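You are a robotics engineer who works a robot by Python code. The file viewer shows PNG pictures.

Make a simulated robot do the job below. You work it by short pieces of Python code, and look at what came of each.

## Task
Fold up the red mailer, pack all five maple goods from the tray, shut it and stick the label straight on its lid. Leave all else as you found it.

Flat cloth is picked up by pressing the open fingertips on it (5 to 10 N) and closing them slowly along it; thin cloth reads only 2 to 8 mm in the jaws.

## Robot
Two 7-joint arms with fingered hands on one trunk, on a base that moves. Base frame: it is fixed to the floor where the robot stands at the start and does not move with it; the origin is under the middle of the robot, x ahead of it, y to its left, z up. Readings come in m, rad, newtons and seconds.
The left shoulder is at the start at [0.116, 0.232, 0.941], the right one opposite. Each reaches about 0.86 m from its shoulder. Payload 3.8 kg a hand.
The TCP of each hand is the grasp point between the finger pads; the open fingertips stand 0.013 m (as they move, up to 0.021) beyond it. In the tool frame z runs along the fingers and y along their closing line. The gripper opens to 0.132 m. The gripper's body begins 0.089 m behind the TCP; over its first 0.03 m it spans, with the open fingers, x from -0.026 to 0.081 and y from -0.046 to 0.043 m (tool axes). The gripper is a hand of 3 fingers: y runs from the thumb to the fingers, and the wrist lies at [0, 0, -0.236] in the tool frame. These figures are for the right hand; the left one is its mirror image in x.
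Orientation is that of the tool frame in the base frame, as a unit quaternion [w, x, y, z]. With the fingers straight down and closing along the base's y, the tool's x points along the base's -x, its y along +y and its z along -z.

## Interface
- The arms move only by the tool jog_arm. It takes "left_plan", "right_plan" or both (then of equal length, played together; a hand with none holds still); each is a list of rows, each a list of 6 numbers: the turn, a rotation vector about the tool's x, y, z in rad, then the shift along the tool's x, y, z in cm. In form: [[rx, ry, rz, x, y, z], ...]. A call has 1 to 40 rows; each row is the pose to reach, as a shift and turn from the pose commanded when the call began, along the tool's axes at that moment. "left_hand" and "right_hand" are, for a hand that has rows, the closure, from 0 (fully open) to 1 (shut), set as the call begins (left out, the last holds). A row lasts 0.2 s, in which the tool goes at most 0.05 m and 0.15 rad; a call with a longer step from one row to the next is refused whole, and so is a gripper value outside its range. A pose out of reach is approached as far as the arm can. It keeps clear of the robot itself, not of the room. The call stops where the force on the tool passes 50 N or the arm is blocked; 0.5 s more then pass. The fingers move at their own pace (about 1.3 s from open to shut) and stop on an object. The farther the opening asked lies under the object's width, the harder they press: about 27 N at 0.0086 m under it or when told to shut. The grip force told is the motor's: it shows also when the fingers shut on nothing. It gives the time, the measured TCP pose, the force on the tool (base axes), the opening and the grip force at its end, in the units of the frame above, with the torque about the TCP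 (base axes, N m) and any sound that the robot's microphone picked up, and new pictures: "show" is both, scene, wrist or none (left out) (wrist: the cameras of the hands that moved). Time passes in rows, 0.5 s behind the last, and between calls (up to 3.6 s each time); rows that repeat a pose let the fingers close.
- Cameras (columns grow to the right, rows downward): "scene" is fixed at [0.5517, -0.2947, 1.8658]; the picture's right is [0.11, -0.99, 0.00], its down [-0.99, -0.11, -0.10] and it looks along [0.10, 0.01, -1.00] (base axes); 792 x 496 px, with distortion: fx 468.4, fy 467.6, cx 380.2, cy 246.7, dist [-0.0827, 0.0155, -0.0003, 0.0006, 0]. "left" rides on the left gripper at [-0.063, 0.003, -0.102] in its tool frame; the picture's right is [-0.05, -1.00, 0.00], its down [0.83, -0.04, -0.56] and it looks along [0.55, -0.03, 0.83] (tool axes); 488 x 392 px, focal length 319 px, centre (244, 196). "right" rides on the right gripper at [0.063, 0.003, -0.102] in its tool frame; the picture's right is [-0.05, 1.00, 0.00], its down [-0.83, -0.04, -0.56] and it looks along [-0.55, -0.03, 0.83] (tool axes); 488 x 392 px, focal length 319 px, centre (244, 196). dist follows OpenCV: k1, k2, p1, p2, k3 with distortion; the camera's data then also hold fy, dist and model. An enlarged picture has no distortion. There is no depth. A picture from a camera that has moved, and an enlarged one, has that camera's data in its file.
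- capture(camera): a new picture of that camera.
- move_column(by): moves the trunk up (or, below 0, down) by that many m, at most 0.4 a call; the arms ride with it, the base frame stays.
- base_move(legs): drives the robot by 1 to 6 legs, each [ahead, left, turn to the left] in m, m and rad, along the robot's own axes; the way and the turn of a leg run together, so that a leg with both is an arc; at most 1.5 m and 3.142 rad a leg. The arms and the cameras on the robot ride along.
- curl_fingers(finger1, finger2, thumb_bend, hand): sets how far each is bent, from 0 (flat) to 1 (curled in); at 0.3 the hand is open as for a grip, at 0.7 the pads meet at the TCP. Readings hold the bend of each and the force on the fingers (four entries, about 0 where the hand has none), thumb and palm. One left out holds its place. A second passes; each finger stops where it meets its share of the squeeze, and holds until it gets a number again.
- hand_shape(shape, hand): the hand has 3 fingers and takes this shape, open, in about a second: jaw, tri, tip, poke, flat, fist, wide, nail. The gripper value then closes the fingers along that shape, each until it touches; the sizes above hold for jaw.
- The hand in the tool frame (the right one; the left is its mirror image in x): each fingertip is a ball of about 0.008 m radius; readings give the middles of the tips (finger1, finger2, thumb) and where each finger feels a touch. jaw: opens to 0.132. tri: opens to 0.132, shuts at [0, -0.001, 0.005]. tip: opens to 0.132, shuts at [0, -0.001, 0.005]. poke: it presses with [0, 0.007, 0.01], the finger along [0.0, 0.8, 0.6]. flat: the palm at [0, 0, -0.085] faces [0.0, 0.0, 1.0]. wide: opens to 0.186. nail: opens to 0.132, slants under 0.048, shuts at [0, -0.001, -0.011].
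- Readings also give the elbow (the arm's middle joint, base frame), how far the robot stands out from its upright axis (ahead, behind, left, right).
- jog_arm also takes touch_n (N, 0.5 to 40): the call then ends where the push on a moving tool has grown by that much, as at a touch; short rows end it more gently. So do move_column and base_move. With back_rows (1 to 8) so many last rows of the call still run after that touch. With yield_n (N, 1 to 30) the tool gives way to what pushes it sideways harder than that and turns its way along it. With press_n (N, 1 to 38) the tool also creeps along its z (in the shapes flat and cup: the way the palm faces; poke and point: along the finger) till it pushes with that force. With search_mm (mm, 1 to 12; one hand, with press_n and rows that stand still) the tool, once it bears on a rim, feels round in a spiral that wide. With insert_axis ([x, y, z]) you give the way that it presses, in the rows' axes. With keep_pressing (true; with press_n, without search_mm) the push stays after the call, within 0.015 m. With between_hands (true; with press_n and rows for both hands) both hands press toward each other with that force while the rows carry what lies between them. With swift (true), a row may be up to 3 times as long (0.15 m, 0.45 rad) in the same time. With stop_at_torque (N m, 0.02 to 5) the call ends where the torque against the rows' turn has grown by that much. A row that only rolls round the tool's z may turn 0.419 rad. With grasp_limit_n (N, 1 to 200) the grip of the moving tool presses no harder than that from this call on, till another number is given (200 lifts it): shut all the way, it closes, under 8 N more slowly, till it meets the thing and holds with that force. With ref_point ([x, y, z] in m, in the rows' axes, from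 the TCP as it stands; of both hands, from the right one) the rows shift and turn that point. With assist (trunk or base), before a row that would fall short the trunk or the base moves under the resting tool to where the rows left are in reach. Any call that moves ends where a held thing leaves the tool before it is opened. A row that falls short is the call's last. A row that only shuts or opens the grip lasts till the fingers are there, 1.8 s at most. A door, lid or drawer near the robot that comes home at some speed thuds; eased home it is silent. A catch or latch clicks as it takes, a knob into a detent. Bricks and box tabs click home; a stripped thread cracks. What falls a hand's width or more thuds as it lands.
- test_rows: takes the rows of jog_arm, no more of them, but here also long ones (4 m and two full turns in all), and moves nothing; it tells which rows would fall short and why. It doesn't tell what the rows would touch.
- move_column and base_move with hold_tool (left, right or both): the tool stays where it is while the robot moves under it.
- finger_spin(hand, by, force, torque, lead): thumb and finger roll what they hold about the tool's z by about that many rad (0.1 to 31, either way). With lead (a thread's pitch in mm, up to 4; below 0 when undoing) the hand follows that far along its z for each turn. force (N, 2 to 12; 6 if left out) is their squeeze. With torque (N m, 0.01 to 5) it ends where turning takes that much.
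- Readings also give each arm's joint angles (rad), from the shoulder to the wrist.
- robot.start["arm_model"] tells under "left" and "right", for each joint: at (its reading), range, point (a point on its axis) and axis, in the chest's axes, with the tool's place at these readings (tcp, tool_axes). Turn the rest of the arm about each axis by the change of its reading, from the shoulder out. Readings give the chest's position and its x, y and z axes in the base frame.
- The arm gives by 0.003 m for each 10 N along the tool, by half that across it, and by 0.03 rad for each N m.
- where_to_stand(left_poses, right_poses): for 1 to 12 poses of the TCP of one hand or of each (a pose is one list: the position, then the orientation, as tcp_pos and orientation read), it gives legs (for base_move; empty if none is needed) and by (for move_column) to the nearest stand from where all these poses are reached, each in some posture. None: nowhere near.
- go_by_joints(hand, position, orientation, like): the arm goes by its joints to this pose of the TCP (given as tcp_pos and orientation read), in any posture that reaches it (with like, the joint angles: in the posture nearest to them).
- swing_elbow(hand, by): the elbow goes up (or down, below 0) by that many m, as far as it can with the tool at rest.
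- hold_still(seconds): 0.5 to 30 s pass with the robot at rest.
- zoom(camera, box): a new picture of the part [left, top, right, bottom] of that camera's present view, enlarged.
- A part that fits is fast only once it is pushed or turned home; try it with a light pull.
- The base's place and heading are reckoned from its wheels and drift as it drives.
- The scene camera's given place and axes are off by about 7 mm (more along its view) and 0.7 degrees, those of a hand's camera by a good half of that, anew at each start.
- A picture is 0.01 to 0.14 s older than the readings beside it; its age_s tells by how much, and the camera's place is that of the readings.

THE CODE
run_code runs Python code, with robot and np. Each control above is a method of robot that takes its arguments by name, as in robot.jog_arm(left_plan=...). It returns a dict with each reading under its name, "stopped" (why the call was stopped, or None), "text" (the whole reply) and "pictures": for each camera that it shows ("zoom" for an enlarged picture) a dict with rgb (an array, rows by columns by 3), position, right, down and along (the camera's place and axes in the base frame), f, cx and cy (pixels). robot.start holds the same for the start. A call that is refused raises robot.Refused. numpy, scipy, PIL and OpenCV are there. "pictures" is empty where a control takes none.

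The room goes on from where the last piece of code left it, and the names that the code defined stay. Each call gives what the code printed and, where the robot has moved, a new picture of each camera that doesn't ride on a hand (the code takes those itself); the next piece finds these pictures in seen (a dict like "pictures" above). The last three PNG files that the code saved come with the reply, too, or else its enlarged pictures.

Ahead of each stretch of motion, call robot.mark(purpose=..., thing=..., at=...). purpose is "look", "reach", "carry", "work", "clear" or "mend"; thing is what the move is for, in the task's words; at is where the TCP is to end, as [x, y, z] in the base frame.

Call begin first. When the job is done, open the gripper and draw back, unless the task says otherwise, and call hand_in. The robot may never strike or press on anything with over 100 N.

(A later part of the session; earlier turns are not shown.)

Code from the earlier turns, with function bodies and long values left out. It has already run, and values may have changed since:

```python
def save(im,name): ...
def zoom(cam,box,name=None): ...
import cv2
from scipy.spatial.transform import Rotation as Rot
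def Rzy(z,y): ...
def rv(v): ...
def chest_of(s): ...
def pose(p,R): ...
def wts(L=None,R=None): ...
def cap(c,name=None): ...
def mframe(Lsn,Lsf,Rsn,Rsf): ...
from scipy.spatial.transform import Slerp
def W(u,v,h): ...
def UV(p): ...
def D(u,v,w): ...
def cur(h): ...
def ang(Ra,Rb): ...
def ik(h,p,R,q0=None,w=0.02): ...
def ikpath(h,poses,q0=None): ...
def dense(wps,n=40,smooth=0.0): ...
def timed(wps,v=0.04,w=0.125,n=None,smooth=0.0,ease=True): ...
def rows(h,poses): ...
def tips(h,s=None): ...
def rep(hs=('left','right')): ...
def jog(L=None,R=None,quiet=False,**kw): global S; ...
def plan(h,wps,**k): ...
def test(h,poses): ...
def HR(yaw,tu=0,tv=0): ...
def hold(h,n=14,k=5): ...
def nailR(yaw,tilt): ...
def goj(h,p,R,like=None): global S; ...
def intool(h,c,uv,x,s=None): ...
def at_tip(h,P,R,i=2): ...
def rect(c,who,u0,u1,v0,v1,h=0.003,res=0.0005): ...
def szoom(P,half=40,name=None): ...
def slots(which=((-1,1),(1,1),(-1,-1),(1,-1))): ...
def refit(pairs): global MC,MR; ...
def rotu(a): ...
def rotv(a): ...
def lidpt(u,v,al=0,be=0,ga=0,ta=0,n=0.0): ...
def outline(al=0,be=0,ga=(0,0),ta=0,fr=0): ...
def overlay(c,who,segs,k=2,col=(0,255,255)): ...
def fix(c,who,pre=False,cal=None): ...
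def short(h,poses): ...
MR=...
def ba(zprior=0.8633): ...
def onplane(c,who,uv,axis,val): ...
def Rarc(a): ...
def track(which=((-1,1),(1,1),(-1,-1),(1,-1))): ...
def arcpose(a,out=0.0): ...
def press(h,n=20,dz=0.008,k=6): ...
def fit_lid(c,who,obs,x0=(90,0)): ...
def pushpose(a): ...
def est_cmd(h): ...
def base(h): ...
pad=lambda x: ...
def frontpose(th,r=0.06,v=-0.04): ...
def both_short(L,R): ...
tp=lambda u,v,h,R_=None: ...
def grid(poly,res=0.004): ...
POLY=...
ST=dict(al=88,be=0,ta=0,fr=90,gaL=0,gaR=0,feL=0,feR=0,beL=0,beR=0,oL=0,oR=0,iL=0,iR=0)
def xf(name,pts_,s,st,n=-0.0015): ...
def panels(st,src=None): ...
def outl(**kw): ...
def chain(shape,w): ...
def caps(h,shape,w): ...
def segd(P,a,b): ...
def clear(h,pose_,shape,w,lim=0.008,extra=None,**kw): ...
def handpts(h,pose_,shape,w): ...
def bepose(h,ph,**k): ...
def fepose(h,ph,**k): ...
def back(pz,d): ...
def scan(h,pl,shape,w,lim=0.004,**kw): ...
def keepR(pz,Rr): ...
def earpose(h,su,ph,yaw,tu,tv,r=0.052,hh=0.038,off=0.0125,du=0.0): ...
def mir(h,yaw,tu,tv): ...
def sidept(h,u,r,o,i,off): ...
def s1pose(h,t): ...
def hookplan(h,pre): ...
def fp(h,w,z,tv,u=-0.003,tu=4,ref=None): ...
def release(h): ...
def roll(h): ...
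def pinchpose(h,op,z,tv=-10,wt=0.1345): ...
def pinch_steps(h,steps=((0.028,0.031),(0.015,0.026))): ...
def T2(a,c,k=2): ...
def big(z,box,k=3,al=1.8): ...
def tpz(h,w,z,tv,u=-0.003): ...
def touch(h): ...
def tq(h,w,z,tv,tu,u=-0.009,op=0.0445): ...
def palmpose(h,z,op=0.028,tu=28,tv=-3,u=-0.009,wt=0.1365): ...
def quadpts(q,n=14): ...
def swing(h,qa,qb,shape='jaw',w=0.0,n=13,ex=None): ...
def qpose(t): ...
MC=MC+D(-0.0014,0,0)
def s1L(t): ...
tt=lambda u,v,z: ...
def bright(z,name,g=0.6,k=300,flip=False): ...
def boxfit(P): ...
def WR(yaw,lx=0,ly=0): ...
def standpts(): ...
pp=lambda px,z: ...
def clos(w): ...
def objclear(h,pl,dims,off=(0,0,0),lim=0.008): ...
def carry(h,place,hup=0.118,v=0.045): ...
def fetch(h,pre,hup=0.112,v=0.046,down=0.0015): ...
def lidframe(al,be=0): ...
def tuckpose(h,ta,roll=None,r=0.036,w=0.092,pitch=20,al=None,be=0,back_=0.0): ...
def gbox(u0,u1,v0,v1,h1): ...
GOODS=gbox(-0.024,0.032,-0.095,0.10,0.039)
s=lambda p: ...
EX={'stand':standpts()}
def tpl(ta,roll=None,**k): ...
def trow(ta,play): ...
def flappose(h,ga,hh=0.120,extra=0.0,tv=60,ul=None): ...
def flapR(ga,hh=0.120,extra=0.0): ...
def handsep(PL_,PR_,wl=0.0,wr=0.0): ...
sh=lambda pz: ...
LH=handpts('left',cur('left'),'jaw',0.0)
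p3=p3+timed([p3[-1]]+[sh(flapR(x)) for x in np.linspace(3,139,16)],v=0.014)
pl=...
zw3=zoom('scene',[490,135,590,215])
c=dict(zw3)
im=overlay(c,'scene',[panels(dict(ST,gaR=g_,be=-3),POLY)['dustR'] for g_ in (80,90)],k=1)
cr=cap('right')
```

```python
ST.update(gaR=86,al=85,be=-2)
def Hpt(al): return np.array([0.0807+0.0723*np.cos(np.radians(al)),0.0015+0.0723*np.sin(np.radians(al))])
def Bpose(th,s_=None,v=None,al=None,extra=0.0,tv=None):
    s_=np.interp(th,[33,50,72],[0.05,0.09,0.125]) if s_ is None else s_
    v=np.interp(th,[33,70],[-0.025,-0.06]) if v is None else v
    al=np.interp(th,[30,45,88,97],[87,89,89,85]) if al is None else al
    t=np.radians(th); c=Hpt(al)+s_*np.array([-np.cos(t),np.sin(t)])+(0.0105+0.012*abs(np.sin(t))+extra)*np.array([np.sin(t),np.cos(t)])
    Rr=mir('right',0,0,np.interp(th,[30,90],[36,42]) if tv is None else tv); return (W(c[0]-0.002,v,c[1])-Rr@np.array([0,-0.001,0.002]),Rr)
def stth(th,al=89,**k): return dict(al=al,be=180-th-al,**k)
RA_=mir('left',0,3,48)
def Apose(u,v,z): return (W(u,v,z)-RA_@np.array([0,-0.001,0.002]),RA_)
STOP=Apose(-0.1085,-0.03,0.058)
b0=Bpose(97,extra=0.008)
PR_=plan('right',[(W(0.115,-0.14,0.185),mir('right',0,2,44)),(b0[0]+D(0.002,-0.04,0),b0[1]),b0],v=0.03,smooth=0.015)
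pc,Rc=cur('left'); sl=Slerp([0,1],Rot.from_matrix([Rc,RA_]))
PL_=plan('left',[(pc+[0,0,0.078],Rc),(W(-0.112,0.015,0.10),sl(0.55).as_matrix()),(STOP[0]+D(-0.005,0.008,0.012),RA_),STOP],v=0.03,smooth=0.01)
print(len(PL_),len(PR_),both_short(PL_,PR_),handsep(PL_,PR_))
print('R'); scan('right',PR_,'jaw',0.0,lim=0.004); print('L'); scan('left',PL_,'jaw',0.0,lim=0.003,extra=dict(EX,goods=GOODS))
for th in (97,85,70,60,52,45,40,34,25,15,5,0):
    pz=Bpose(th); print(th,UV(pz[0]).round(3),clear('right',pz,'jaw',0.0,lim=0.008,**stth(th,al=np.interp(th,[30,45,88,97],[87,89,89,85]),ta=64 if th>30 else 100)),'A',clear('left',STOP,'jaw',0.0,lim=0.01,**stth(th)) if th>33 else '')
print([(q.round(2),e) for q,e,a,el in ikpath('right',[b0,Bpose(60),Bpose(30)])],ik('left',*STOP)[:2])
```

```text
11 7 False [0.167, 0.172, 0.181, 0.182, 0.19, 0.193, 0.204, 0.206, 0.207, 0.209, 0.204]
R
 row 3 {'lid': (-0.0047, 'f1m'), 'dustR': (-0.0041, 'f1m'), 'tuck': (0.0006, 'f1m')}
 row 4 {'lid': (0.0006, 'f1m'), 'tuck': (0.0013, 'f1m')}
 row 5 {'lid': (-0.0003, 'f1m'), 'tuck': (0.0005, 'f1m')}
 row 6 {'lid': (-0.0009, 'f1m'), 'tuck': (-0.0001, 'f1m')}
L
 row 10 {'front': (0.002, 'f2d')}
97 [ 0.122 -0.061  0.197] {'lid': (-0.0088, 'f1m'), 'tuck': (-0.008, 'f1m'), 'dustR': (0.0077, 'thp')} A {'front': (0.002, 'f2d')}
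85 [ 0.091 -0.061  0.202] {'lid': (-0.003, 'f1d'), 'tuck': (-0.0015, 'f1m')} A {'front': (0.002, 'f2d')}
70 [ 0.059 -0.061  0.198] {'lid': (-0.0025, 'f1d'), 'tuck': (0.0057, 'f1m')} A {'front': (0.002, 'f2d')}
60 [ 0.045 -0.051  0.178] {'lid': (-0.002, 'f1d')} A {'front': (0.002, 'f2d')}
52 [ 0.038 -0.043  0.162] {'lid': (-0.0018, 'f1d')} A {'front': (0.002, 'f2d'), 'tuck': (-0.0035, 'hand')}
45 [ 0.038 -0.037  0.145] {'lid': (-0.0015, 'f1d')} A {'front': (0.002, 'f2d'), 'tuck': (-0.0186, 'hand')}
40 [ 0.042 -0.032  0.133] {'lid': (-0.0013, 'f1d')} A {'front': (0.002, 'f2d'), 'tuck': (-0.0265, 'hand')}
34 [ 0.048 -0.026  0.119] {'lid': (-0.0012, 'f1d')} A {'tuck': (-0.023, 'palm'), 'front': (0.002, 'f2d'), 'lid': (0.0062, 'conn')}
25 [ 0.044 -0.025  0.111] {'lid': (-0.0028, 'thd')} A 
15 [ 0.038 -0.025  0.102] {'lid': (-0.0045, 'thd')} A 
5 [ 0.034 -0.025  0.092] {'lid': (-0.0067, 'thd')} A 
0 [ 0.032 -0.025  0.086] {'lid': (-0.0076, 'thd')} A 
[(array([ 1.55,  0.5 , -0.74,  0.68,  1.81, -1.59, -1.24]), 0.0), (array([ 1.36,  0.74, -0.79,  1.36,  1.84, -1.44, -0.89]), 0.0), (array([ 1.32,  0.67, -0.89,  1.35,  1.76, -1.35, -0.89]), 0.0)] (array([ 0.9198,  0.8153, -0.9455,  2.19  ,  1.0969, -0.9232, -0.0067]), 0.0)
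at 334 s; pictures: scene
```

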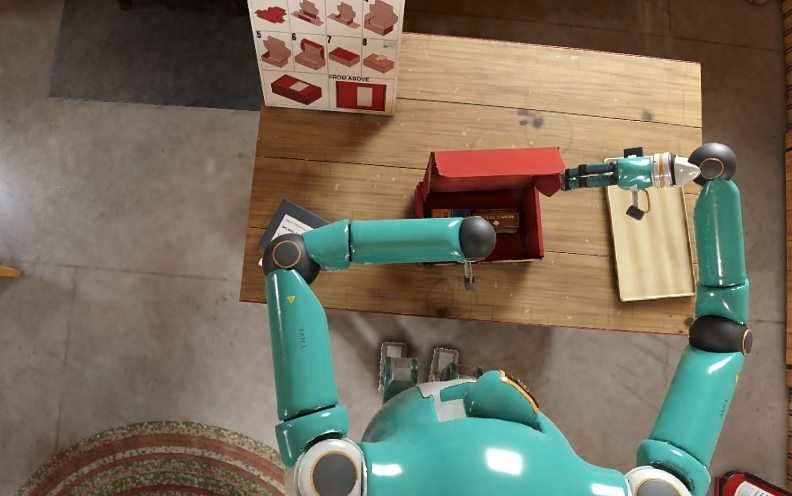

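```python
RA_=mir('left',0,15,48)
STOP=Apose(-0.1075,-0.025,0.058)
b0=Bpose(97,extra=0.014,s_=0.115)
PR_=plan('right',[(W(0.095,-0.155,0.17),mir('right',0,2,46)),(W(0.132,-0.135,0.183),b0[1]),b0],v=0.026,smooth=0.008)
pc,Rc=cur('left'); sl=Slerp([0,1],Rot.from_matrix([Rc,RA_]))
PL_=plan('left',[(pc+[0,0,0.078],Rc),(W(-0.112,0.015,0.10),sl(0.55).as_matrix()),(STOP[0]+D(-0.005,0.008,0.012),RA_),STOP],v=0.03,smooth=0.01)
bad=both_short(PL_,PR_); print(len(PL_),len(PR_),bad,ik('left',*STOP)[:2])
print('R'); scan('right',PR_,'jaw',0.0,lim=0.004); print('L'); scan('left',PL_,'jaw',0.0,lim=0.003,extra=dict(EX,goods=GOODS))
for th in (60,52,45,40): print(th,clear('left',STOP,'jaw',0.0,lim=0.015,**stth(th)))
if not bad:
    robot.mark(purpose='reach',thing='lid of the mailer (left hand steadies the front wall)',at=b0[0].tolist())
    jog(L=PL_,R=PR_)
    cl=cap('left'); save(overlay(cl,'left',outl(),k=2),'l.png'); zw2=zoom('scene',[385,110,645,285]); save(overlay(zw2,'scene',outl(),k=1),'z1.png')
```

```text
11 8 False (array([ 0.8596,  0.7954, -0.9404,  2.2901,  0.8231, -0.9982,  0.1042]), 0.0)
R
 row 4 {'lid': (0.0017, 'f1m')}
 row 5 {'lid': (0.0025, 'f1m'), 'tuck': (0.0033, 'f1m')}
 row 6 {'lid': (0.0034, 'f1m')}
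 row 7 {'lid': (0.0039, 'f1m')}
L
 row 10 {'front': (0.0015, 'f2d')}
60 {'front': (0.0015, 'f2d')}
52 {'front': (0.0015, 'f2d'), 'tuck': (0.0012, 'conn')}
45 {'front': (0.0015, 'f2d'), 'tuck': (-0.0159, 'conn')}
40 {'front': (0.0015, 'f2d'), 'tuck': (-0.0154, 'conn')}
t 337.5 stopped None
  > left joints allow a turn about the tool's z of: [5.411, -3.665]
  > right joints allow a turn about the tool's z of: [4.189, -1.745]
left uvh [-0.1087 -0.0233  0.0582] F [ 0.5149 -0.5873  0.6   ] T [-0.01, 0.01, -0.02] w 0.0001 gf 26.9 ff [0.1, 0.1, 0.0, 0.0, 0.0, 0.1] q [0.932, 0.834, -1.021, 2.297, 0.81, -0.956, 0.173]
    tips [[-0.1196, -0.0276, 0.0546], [-0.0967, -0.0249, 0.059], [-0.1086, -0.024, 0.057]]
right uvh [ 0.1364 -0.0621  0.1845] F [-0.7483 -0.8944  0.3   ] T [0.01, 0.0, -0.04] w 0.0 gf 26.7 ff [0.0, 0.0, 0.0, 0.0, 0.1, 0.1] q [1.534, 0.456, -0.639, 0.628, 1.709, -1.614, -1.276]
    tips [[0.1254, -0.0591, 0.1829], [0.1479, -0.0639, 0.1813], [0.1368, -0.0607, 0.1834]]
at 338 s; pictures: scene, l.png, z1.png
```

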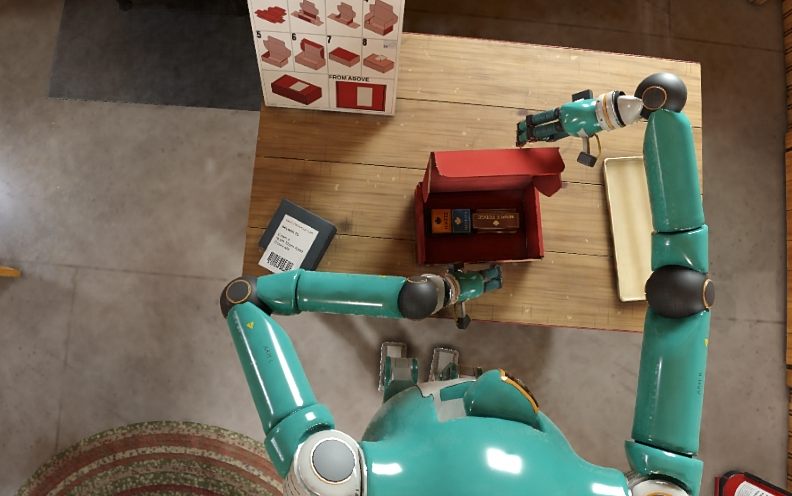

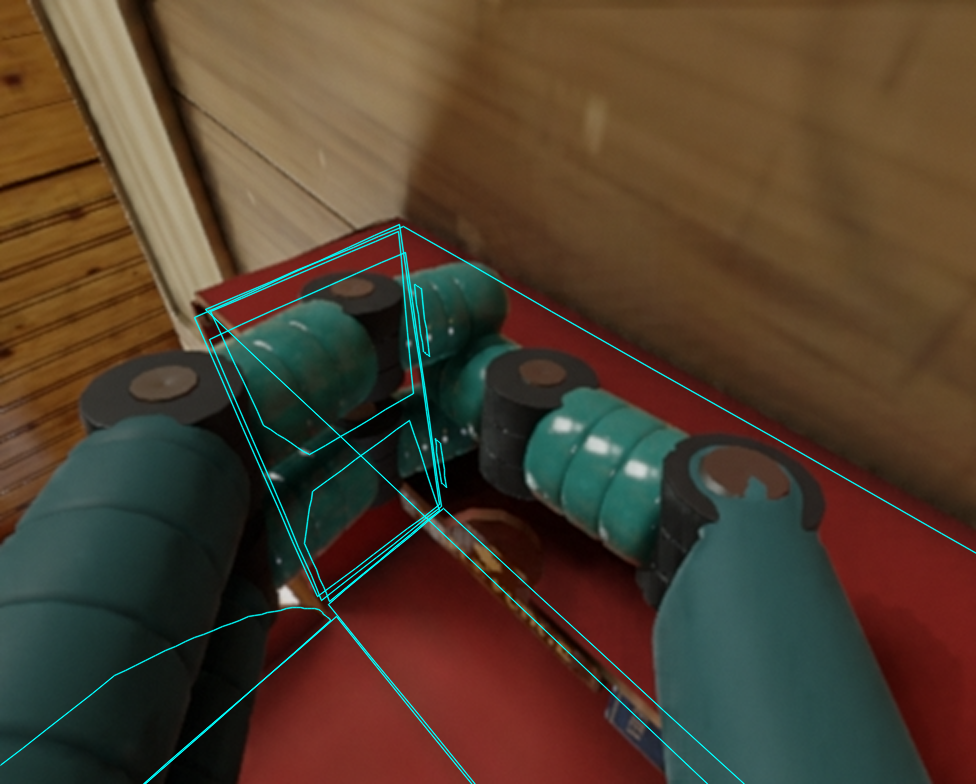

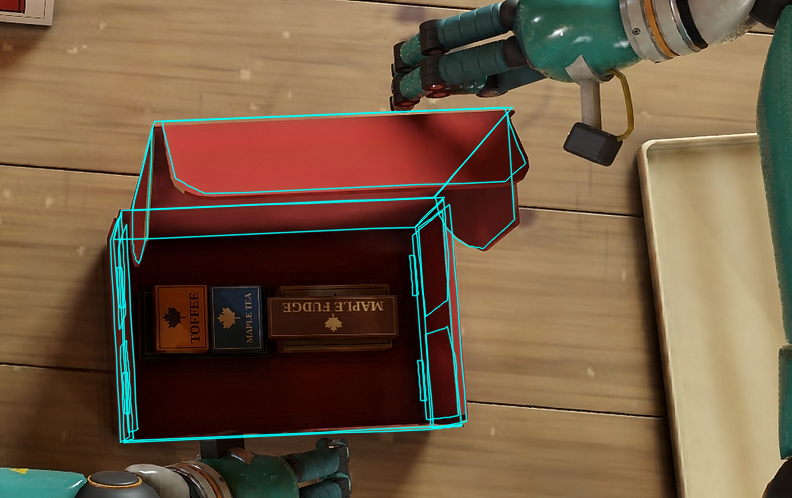

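```python
pl=plan('right',[Bpose(t,s_=min(0.115,np.interp(t,[33,50,72],[0.05,0.09,0.125]))) for t in np.linspace(96,58,9)],v=0.014)
assert not short('right',pl)
robot.mark(purpose='work',thing='lid of the mailer (shut it)',at=Bpose(0)[0].tolist())
jog(R=pl); rep(('left',))
st=stth(58)
cr=cap('right'); save(overlay(cr,'right',outl(**st),k=2),'r.png'); zw2=zoom('scene',[385,140,605,285]); save(cv2.resize(overlay(zw2,'scene',outl(**st),k=1),None,fx=1.5,fy=1.5),'z1.png')
```

```text
t 342.6 stopped None
  > right joints allow a turn about the tool's z of: [4.363, -2.094]
right uvh [ 0.0437 -0.0487  0.1729] F [ 2.002 -1.429  3.1  ] T [0.04, 0.02, 0.0] w 0.0 gf 28.0 ff [0.0, 0.1, 0.0, 0.0, 0.1, 0.0] q [1.285, 0.679, -0.654, 1.381, 1.73, -1.522, -0.86]
    tips [[0.0323, -0.0468, 0.1718], [0.0552, -0.0507, 0.1698], [0.0441, -0.0473, 0.1717]]
t 342.6 stopped None
  > right joints allow a turn about the tool's z of: [4.363, -2.094]
left uvh [-0.1087 -0.0231  0.0578] F [-0.5041 -0.6292 -0.3   ] T [0.0, -0.01, 0.01] w 0.0001 gf 26.7 ff [0.1, 0.1, 0.1, 0.0, 0.0, 0.0] q [0.93, 0.834, -1.023, 2.293, 0.81, -0.955, 0.173]
    tips [[-0.1196, -0.0274, 0.0542], [-0.0967, -0.0248, 0.0586], [-0.1085, -0.0238, 0.0566]]
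at 344 s; pictures: scene, r.png, z1.png
```

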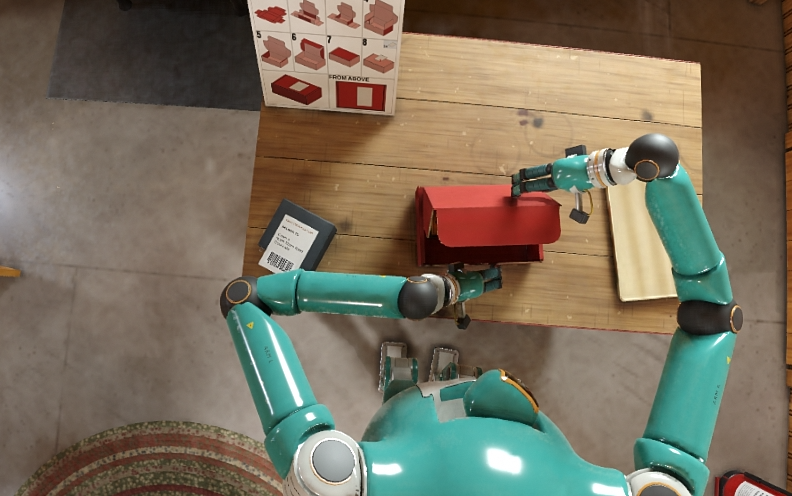

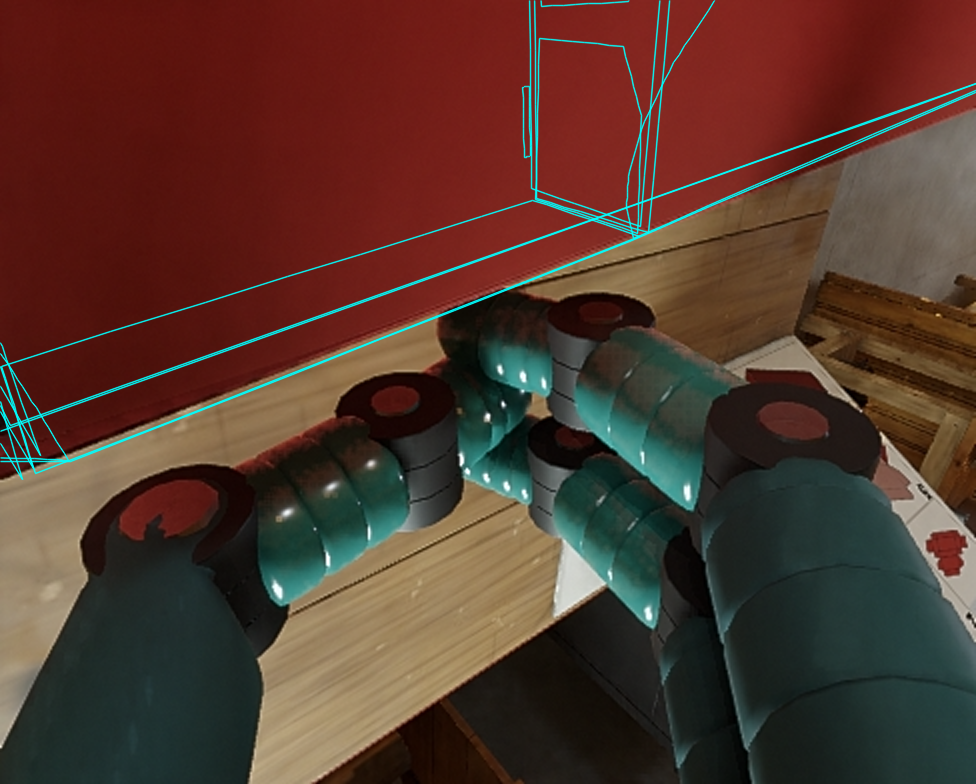

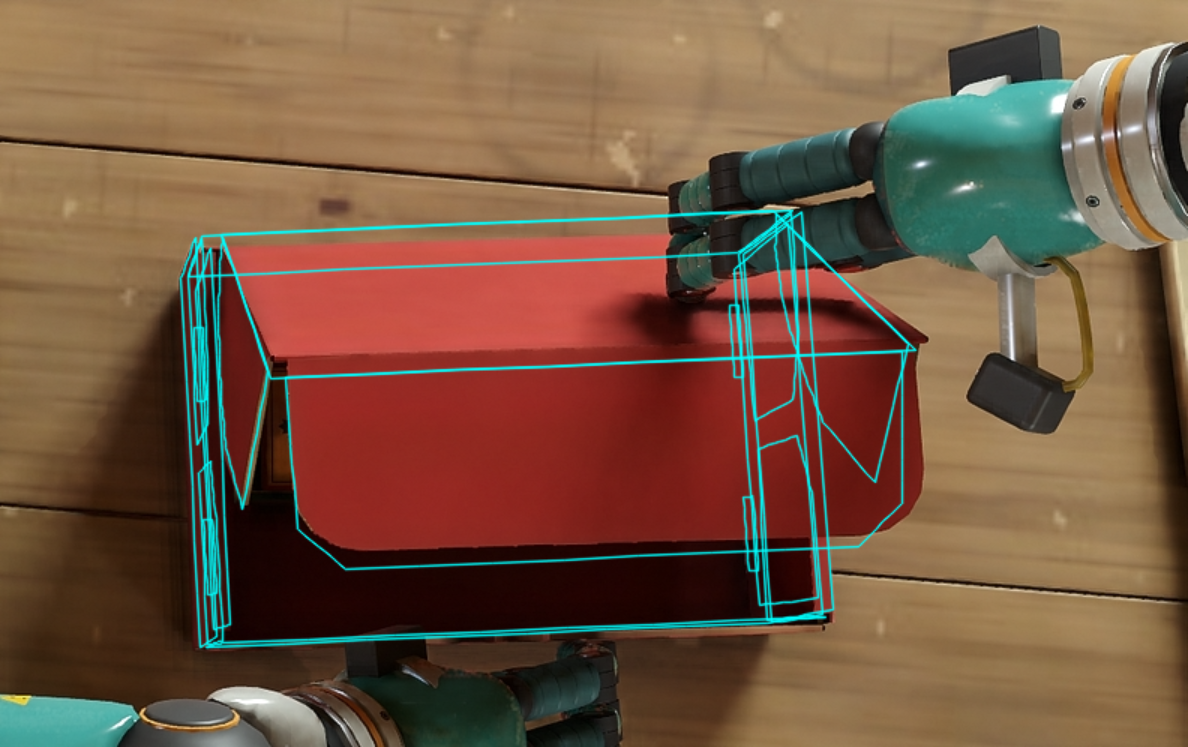

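```python
za=zoom('scene',[408,178,468,242]); bright(za,'z1.png',g=0.55,k=330)
cl=cap('left'); bright(cl,'l.png',g=0.6,k=310)
zb=zoom('scene',[515,178,575,242]); bright(zb,'z2.png',g=0.55,k=330)
```

```text
at 347 s; pictures: z1.png, l.png, z2.png
```

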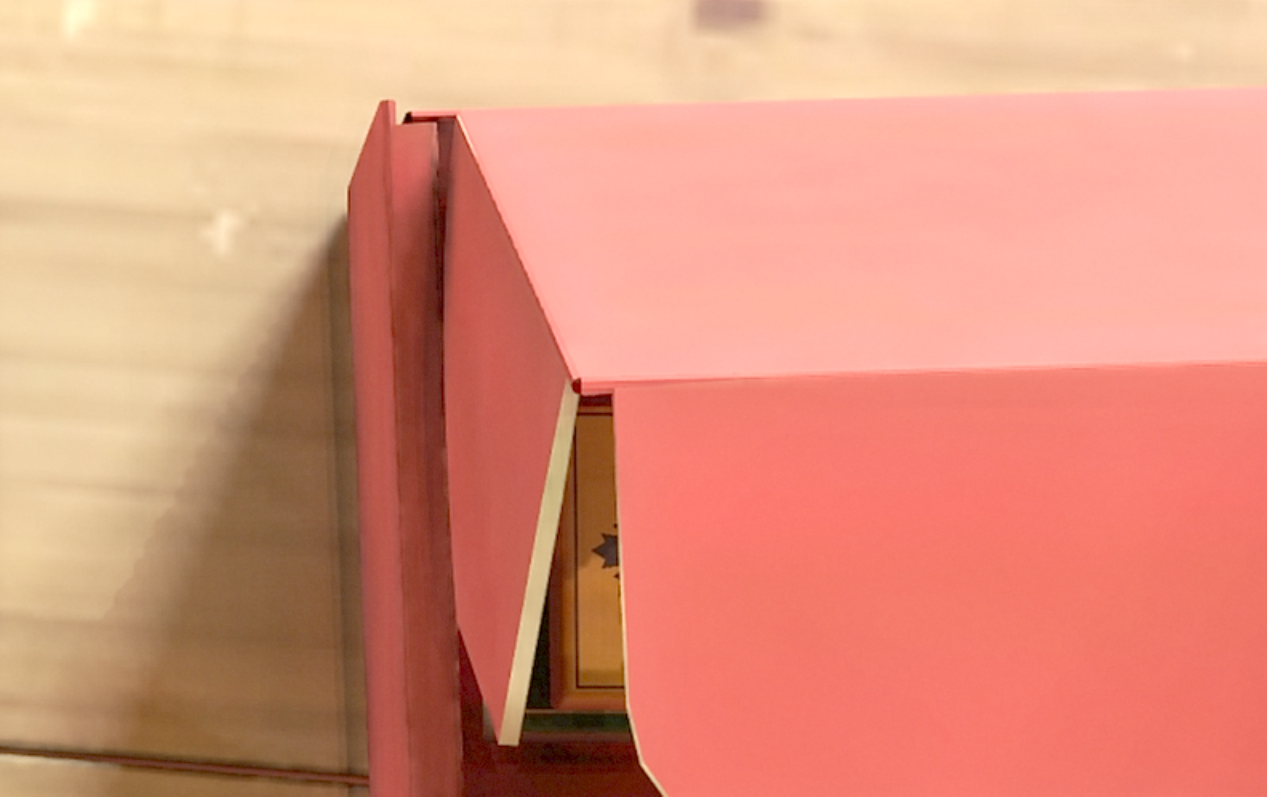

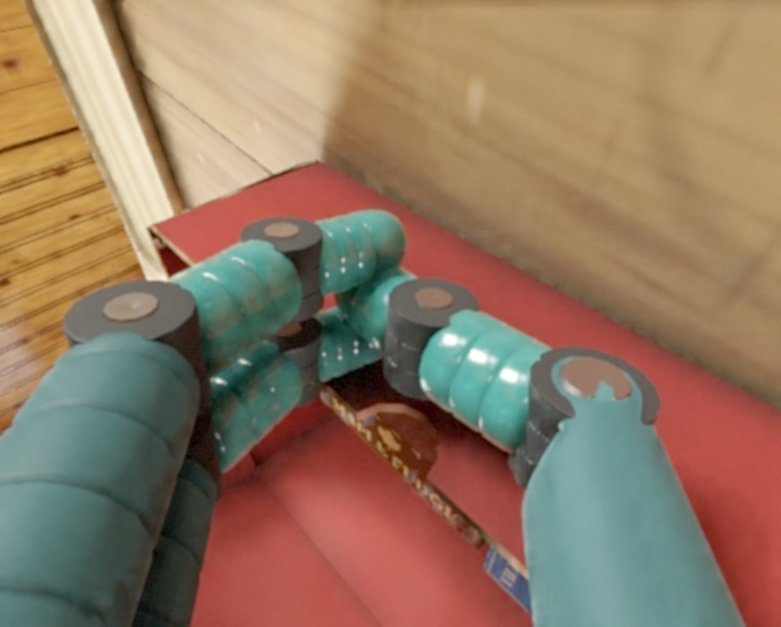

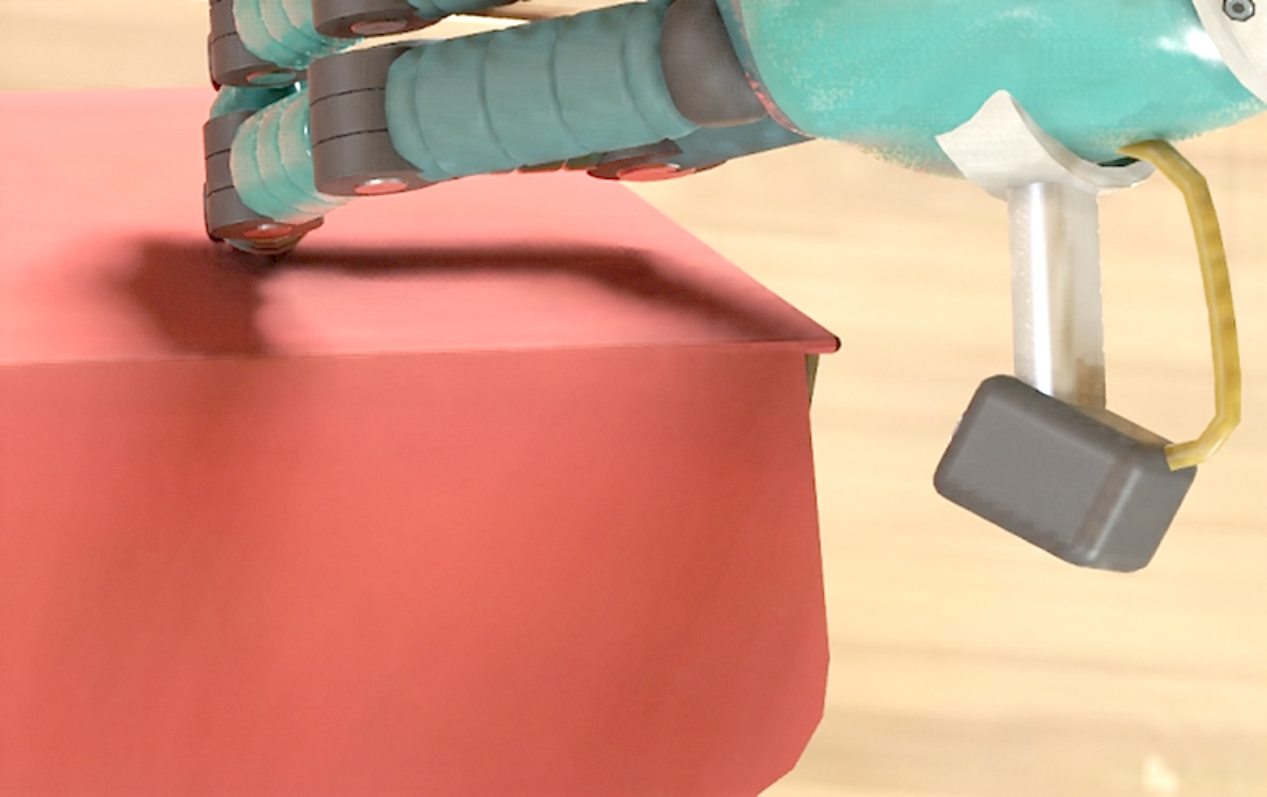

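```python
S=robot.hold_still(seconds=0.5); rep()
zc=zoom('left',[100,230,240,342]); bright(zc,'z1.png',g=0.5,k=360)
c=dict(zc); c['rgb']=np.clip((zc['rgb']/255.)**0.5*360,0,255).astype(np.uint8)
save(overlay(c,'left',outl(**stth(61,al=91)),k=2),'z2.png')
zw2=zoom('scene',[385,140,605,285]); save(cv2.resize(overlay(zw2,'scene',outl(**stth(61,al=91)),k=1),None,fx=1.5,fy=1.5),'z3.png')
```

```text
t 349.8 stopped None
  > left_mean force: [-0.72, 0.28, -0.06]
  > right_mean force: [1.76, -0.71, 1.47]
left uvh [-0.1087 -0.0232  0.058 ] F [0.4208 0.7436 0.8   ] T [-0.03, 0.03, 0.0] w 0.0001 gf 27.0 ff [0.0, 0.0, 0.0, 0.0, 0.1, 0.1] q [0.93, 0.834, -1.021, 2.295, 0.81, -0.955, 0.173]
    tips [[-0.1196, -0.0275, 0.0544], [-0.0967, -0.0249, 0.0588], [-0.1086, -0.0239, 0.0568]]
right uvh [ 0.0434 -0.0485  0.1726] F [ 1.2997 -0.1035  1.5   ] T [0.0, 0.01, 0.01] w 0.0 gf 26.8 ff [0.0, 0.0, 0.0, 0.0, 0.0, 0.1] q [1.285, 0.679, -0.654, 1.381, 1.73, -1.522, -0.86]
    tips [[0.032, -0.0465, 0.1715], [0.0549, -0.0505, 0.1695], [0.0438, -0.0471, 0.1714]]
at 351 s; pictures: scene, z1.png, z2.png, z3.png
```

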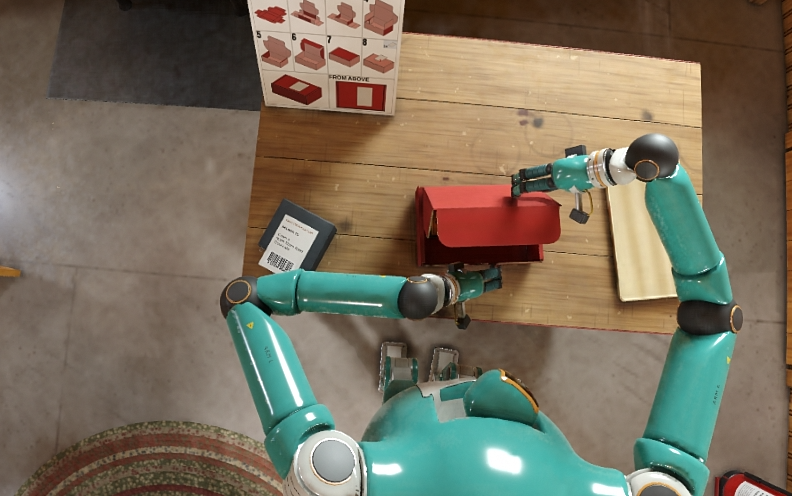

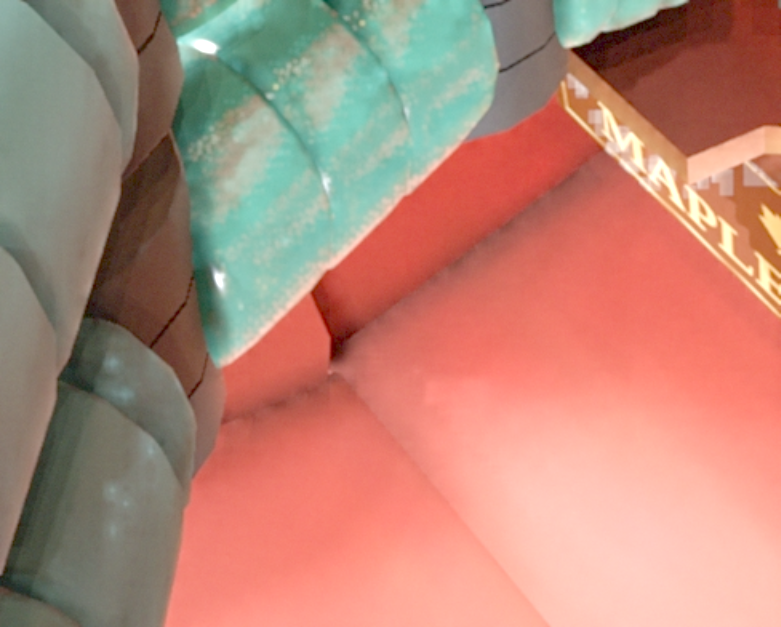

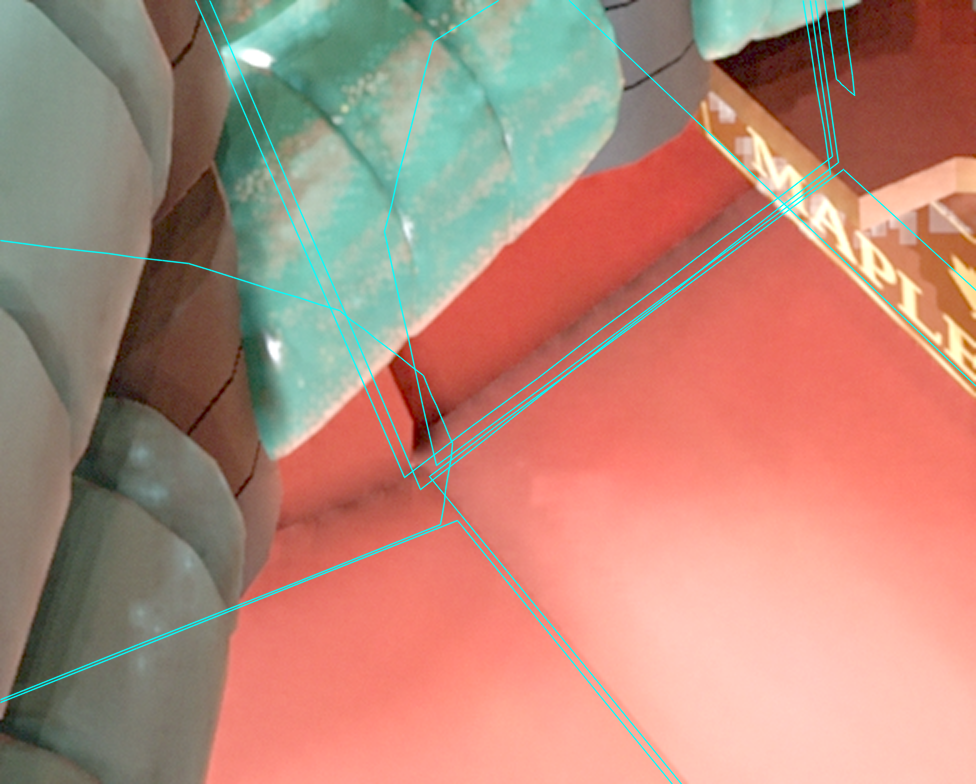

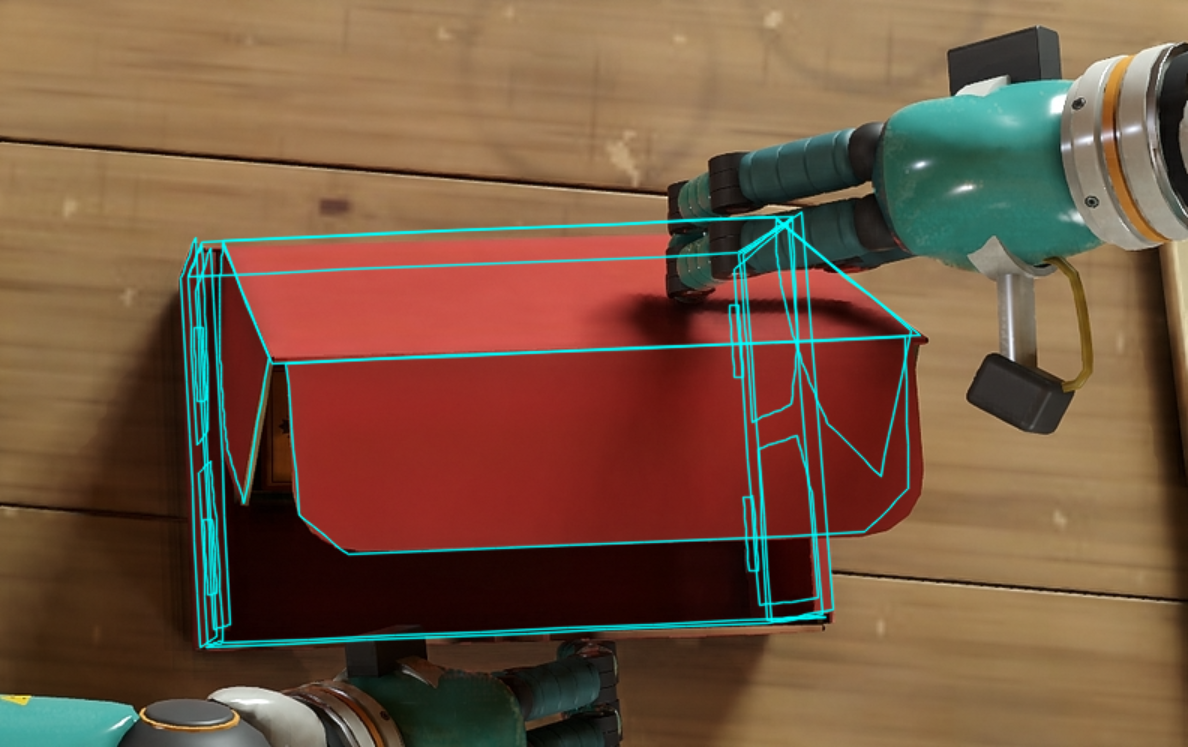

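```python
MC=MC+D(-0.002,-0.001,0); MR=MR@rv([0,0,np.radians(-0.5)]); EX={'stand':standpts()}
RA_=mir('left',0,15,48); AB=np.array([0.012,-0.001,0.002])
def Aguide(th,ta,r=0.047,al=91,extra=0.0,v=-0.02):
    t=np.radians(th); C=Hpt(al)+0.1545*np.array([-np.cos(t),np.sin(t)]); e=np.radians(th-ta); d=np.array([-np.cos(e),np.sin(e)]); n=np.array([np.sin(e),np.cos(e)])
    c=C+r*d+(0.0102+extra)*n; return (W(c[0]-0.001,v,c[1]+0.001)-RA_@AB,RA_)
ths=np.array([60,58,55.5,52.5,49,45.5,42,39,37,36])
sB=lambda t:np.interp(t,[33,61],[0.055,0.102])
PR_=[Bpose(t,s_=sB(t),al=91.5) for t in ths]
g0=Aguide(36,64,r=0.048,extra=0.008)
PL_=timed([base('left'),Apose(-0.137,-0.02,0.085),Apose(-0.14,-0.02,0.15),Apose(-0.128,-0.02,0.178),g0],v=0.03,smooth=0.01,n=len(ths))
print(len(PL_),both_short(PL_,PR_),handsep(PL_,PR_),UV(base('right')[0]),UV(PR_[0][0]))
for t,a,b_ in zip(ths,PL_,PR_): print(t,UV(a[0]).round(3),clear('left',a,'jaw',0.0,lim=0.012,**stth(t,al=91)),clear('right',b_,'jaw',0.0,lim=0.008,**stth(t,al=91.5)))
for t,ta,r in ((36,64,0.048),(35,80,0.048),(33,100,0.047),(28,104,0.045),(22,104,0.042)):
    a=Aguide(t,ta,r); print(t,ta,UV(a[0]).round(3),clear('left',a,'jaw',0.0,lim=0.012,**stth(t,al=91,ta=ta)))
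```

```text
10 False [0.135, 0.141, 0.148, 0.136, 0.125, 0.115, 0.104, 0.09, 0.082, 0.079] [ 0.0455 -0.0477  0.174 ] [ 0.0447 -0.051   0.1733]
60.0 [-0.112 -0.023  0.065] {'front': (0.0052, 'f2d')} {'lid': (-0.0022, 'f1d')}
58.0 [-0.125 -0.021  0.076] {} {'lid': (-0.0018, 'f1d')}
55.5 [-0.137 -0.019  0.089] {} {'lid': (-0.0018, 'f1d')}
52.5 [-0.138 -0.019  0.108] {} {'lid': (-0.0018, 'f1d')}
49.0 [-0.139 -0.019  0.126] {} {'lid': (-0.0017, 'f1d')}
45.5 [-0.14  -0.019  0.145] {} {'lid': (-0.0014, 'f1d')}
42.0 [-0.136 -0.019  0.162] {} {'lid': (-0.0013, 'f1d')}
39.0 [-0.127 -0.019  0.177] {} {'lid': (-0.0014, 'f1d')}
37.0 [-0.115 -0.02   0.165] {'tuck': (0.0107, 'thd')} {'lid': (-0.0011, 'f1d')}
36.0 [-0.11  -0.02   0.159] {'tuck': (0.0051, 'thd')} {'lid': (-0.0013, 'f1d')}
36 64 [-0.106 -0.02   0.152] {'tuck': (-0.0028, 'thd')}
35 80 [-0.101 -0.02   0.137] {'tuck': (0.0014, 'thd')}
33 100 [-0.091 -0.02   0.12 ] {'tuck': (0.001, 'f2d')}
28 104 [-0.091 -0.02   0.106] {'tuck': (0.0006, 'f2d')}
22 104 [-0.093 -0.02   0.092] {'tuck': (0.0003, 'f2d'), 'front': (0.0031, 'thd')}
at 354 s; pictures: scene
```

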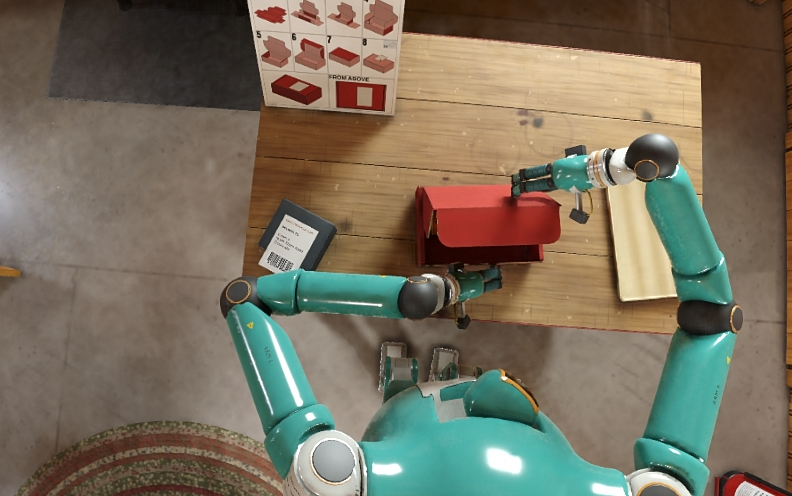

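```python
for a,b in zip(PL_,PR_):
    print(UV(a[0]).round(4),UV(b[0]).round(4))
print(MR.T@RA_, AB)
rep()
z=zoom('scene',[380,60,660,240]); bright(z,'a.png')
cl=cap('left'); cr=cap('right')
save(overlay(cl,'left',outl(**stth(61,92))),'b.png'); save(overlay(cr,'right',outl(**stth(61,92))),'c.png')
```

```text
[-0.112  -0.0232  0.0654] [ 0.0447 -0.051   0.1733]
[-0.1246 -0.0212  0.0761] [ 0.043  -0.0491  0.1691]
[-0.1369 -0.0193  0.0894] [ 0.0411 -0.0467  0.164 ]
[-0.1384 -0.0192  0.1077] [ 0.0393 -0.0439  0.1578]
[-0.1392 -0.0192  0.1262] [ 0.0379 -0.0406  0.1506]
[-0.1401 -0.0192  0.1446] [ 0.0371 -0.0373  0.1435]
[-0.136  -0.0192  0.1624] [ 0.0371 -0.0339  0.1367]
[-0.1268 -0.0193  0.1771] [ 0.0376 -0.0311  0.131 ]
[-0.1152 -0.0199  0.1653] [ 0.0382 -0.0292  0.1273]
[-0.1097 -0.0201  0.1591] [ 0.0386 -0.0282  0.1255]
[[ 0.9812 -0.0778  0.1765]
 [ 0.0778 -0.6774 -0.7315]
 [ 0.1765  0.7315 -0.6586]] [ 0.012 -0.001  0.002]
t 349.8 stopped None
  > left_mean force: [-0.72, 0.28, -0.06]
  > right_mean force: [1.76, -0.71, 1.47]
left uvh [-0.1065 -0.0231  0.058 ] F [0.4143 0.7472 0.8   ] T [-0.03, 0.03, 0.0] w 0.0001 gf 27.0 ff [0.0, 0.0, 0.0, 0.0, 0.1, 0.1] q [0.93, 0.834, -1.021, 2.295, 0.81, -0.955, 0.173]
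    tips [[-0.1173, -0.0275, 0.0544], [-0.0945, -0.0247, 0.0588], [-0.1063, -0.0238, 0.0568]]
right uvh [ 0.0458 -0.0471  0.1726] F [ 1.3006 -0.0922  1.5   ] T [0.0, 0.01, 0.01] w 0.0 gf 26.8 ff [0.0, 0.0, 0.0, 0.0, 0.0, 0.1] q [1.285, 0.679, -0.654, 1.381, 1.73, -1.522, -0.86]
    tips [[0.0344, -0.0452, 0.1715], [0.0573, -0.049, 0.1695], [0.0462, -0.0457, 0.1714]]
at 357 s; pictures: a.png, b.png, c.png
```

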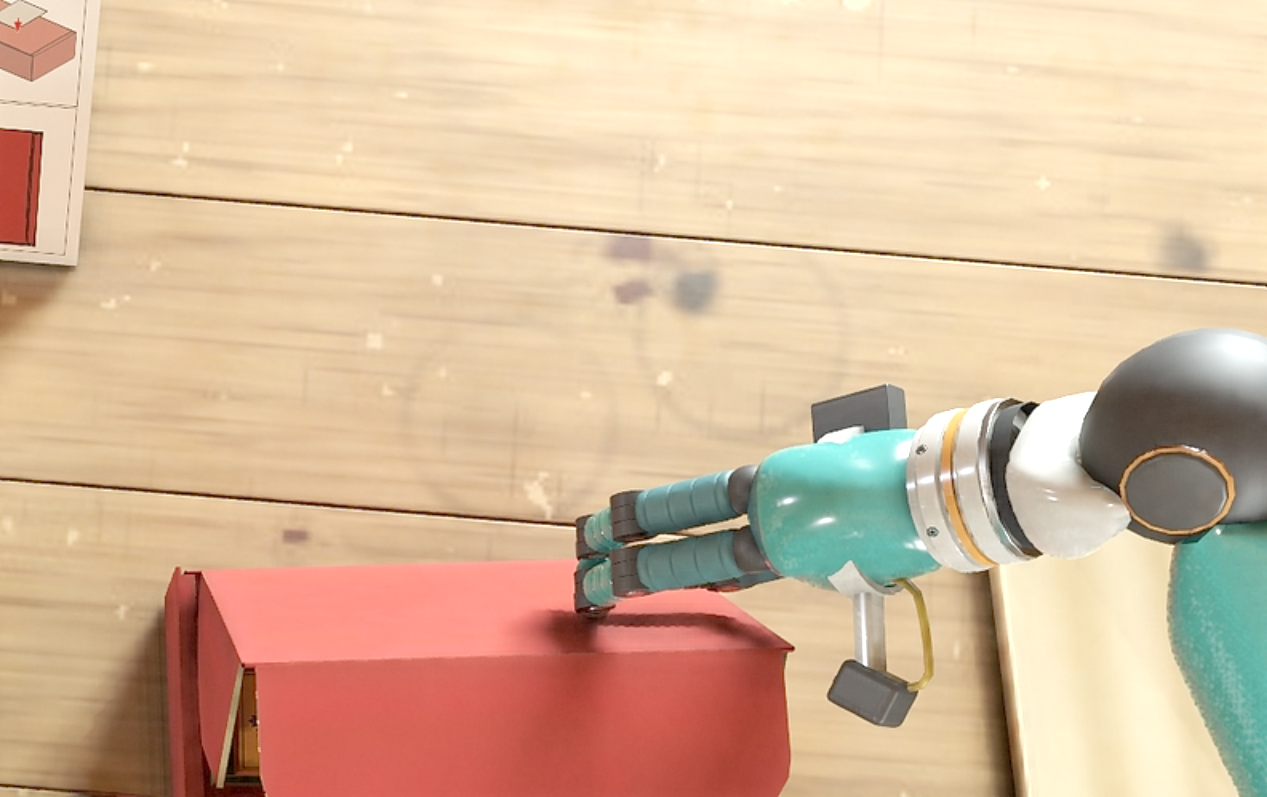

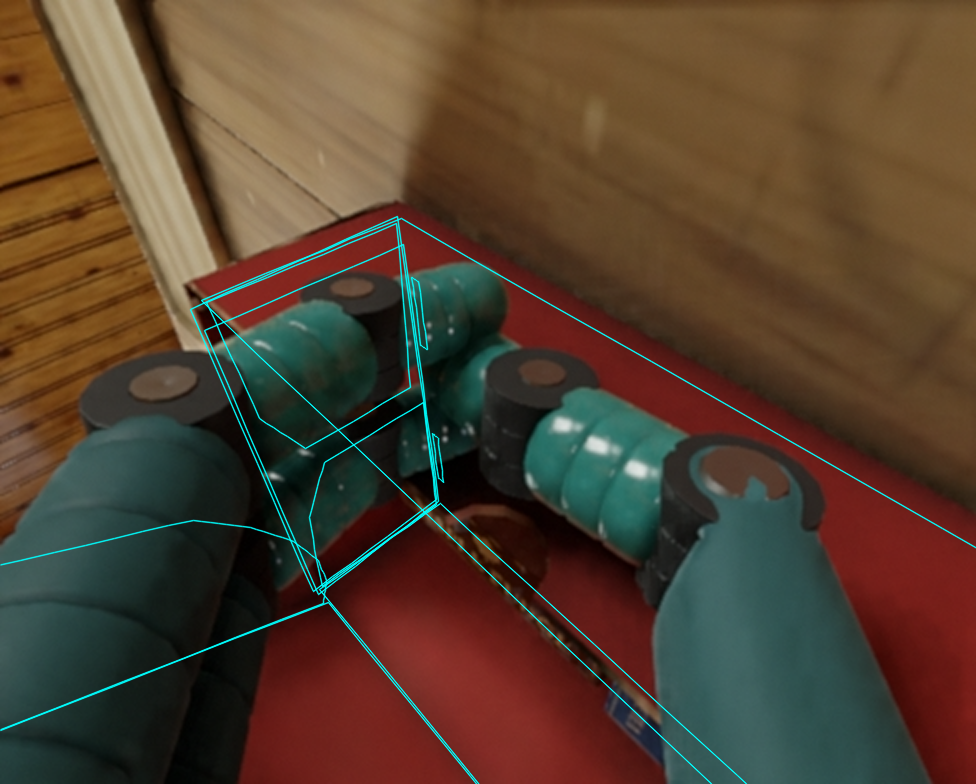

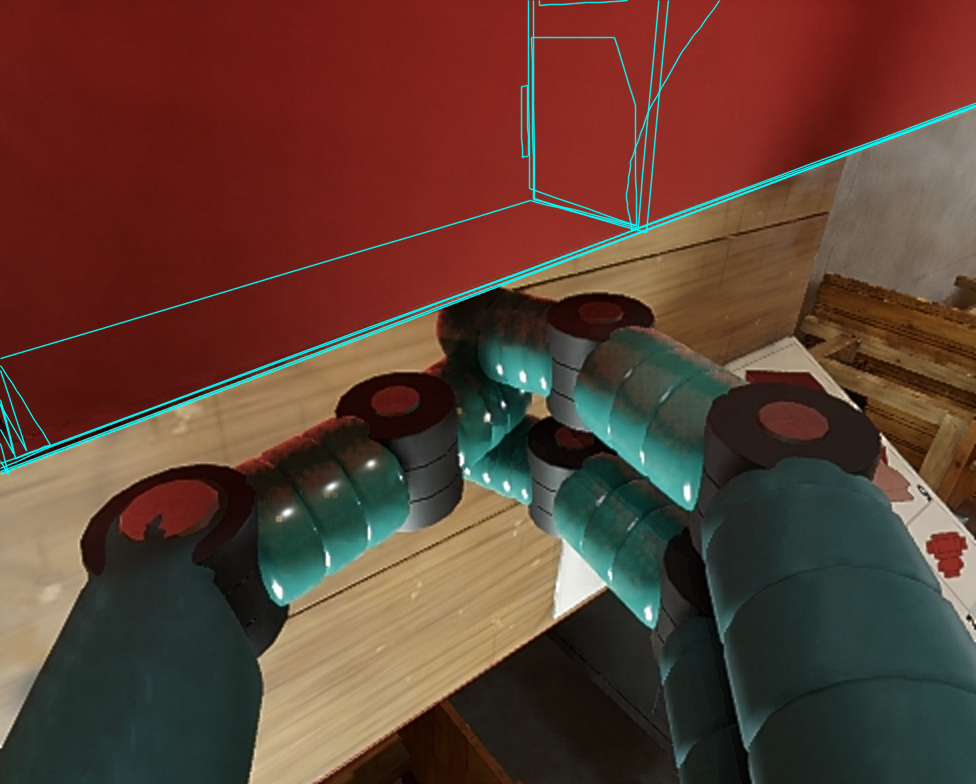

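```python
if not both_short(PL_,PR_):
    robot.mark(purpose='work',thing='mailer lid',at=[float(x) for x in PR_[-1][0]])
    jog(L=PL_,R=PR_)
    c=cap('scene'); 
    im=overlay(c,'scene',outl(**stth(36,91)),k=3); save(im[3*110:3*330,3*340:3*660],'a.png')
    cl=cap('left'); cr=cap('right')
    save(overlay(cl,'left',outl(**stth(36,91))),'b.png'); save(overlay(cr,'right',outl(**stth(36,91))),'c.png')
```

```text
t 361.2 stopped None
  > left joints allow a turn about the tool's z of: [5.76, -3.316]
  > right joints allow a turn about the tool's z of: [3.84, -2.094]
left uvh [-0.109  -0.0189  0.1558] F [-0.3154 -0.7619  1.1   ] T [-0.02, -0.02, -0.03] w 0.0001 gf 20.2 ff [0.0, 0.0, 0.1, 0.1, 0.0, 0.0] q [1.117, 0.897, -0.873, 2.388, 1.063, -1.073, 0.248]
    tips [[-0.1203, -0.0212, 0.1506], [-0.0964, -0.0203, 0.1563], [-0.1095, -0.0206, 0.1556]]
right uvh [ 0.0377 -0.0272  0.1245] F [ 1.6187 -1.3527  4.4   ] T [-0.02, 0.04, 0.02] w 0.0 gf 27.1 ff [0.0, 0.0, 0.0, 0.0, 0.0, 0.0] q [1.227, 0.639, -0.709, 1.429, 1.646, -1.457, -0.831]
    tips [[0.0263, -0.0253, 0.1234], [0.0492, -0.0292, 0.1215], [0.0381, -0.0258, 0.1232]]
at 362 s; pictures: scene, a.png, b.png, c.png
```

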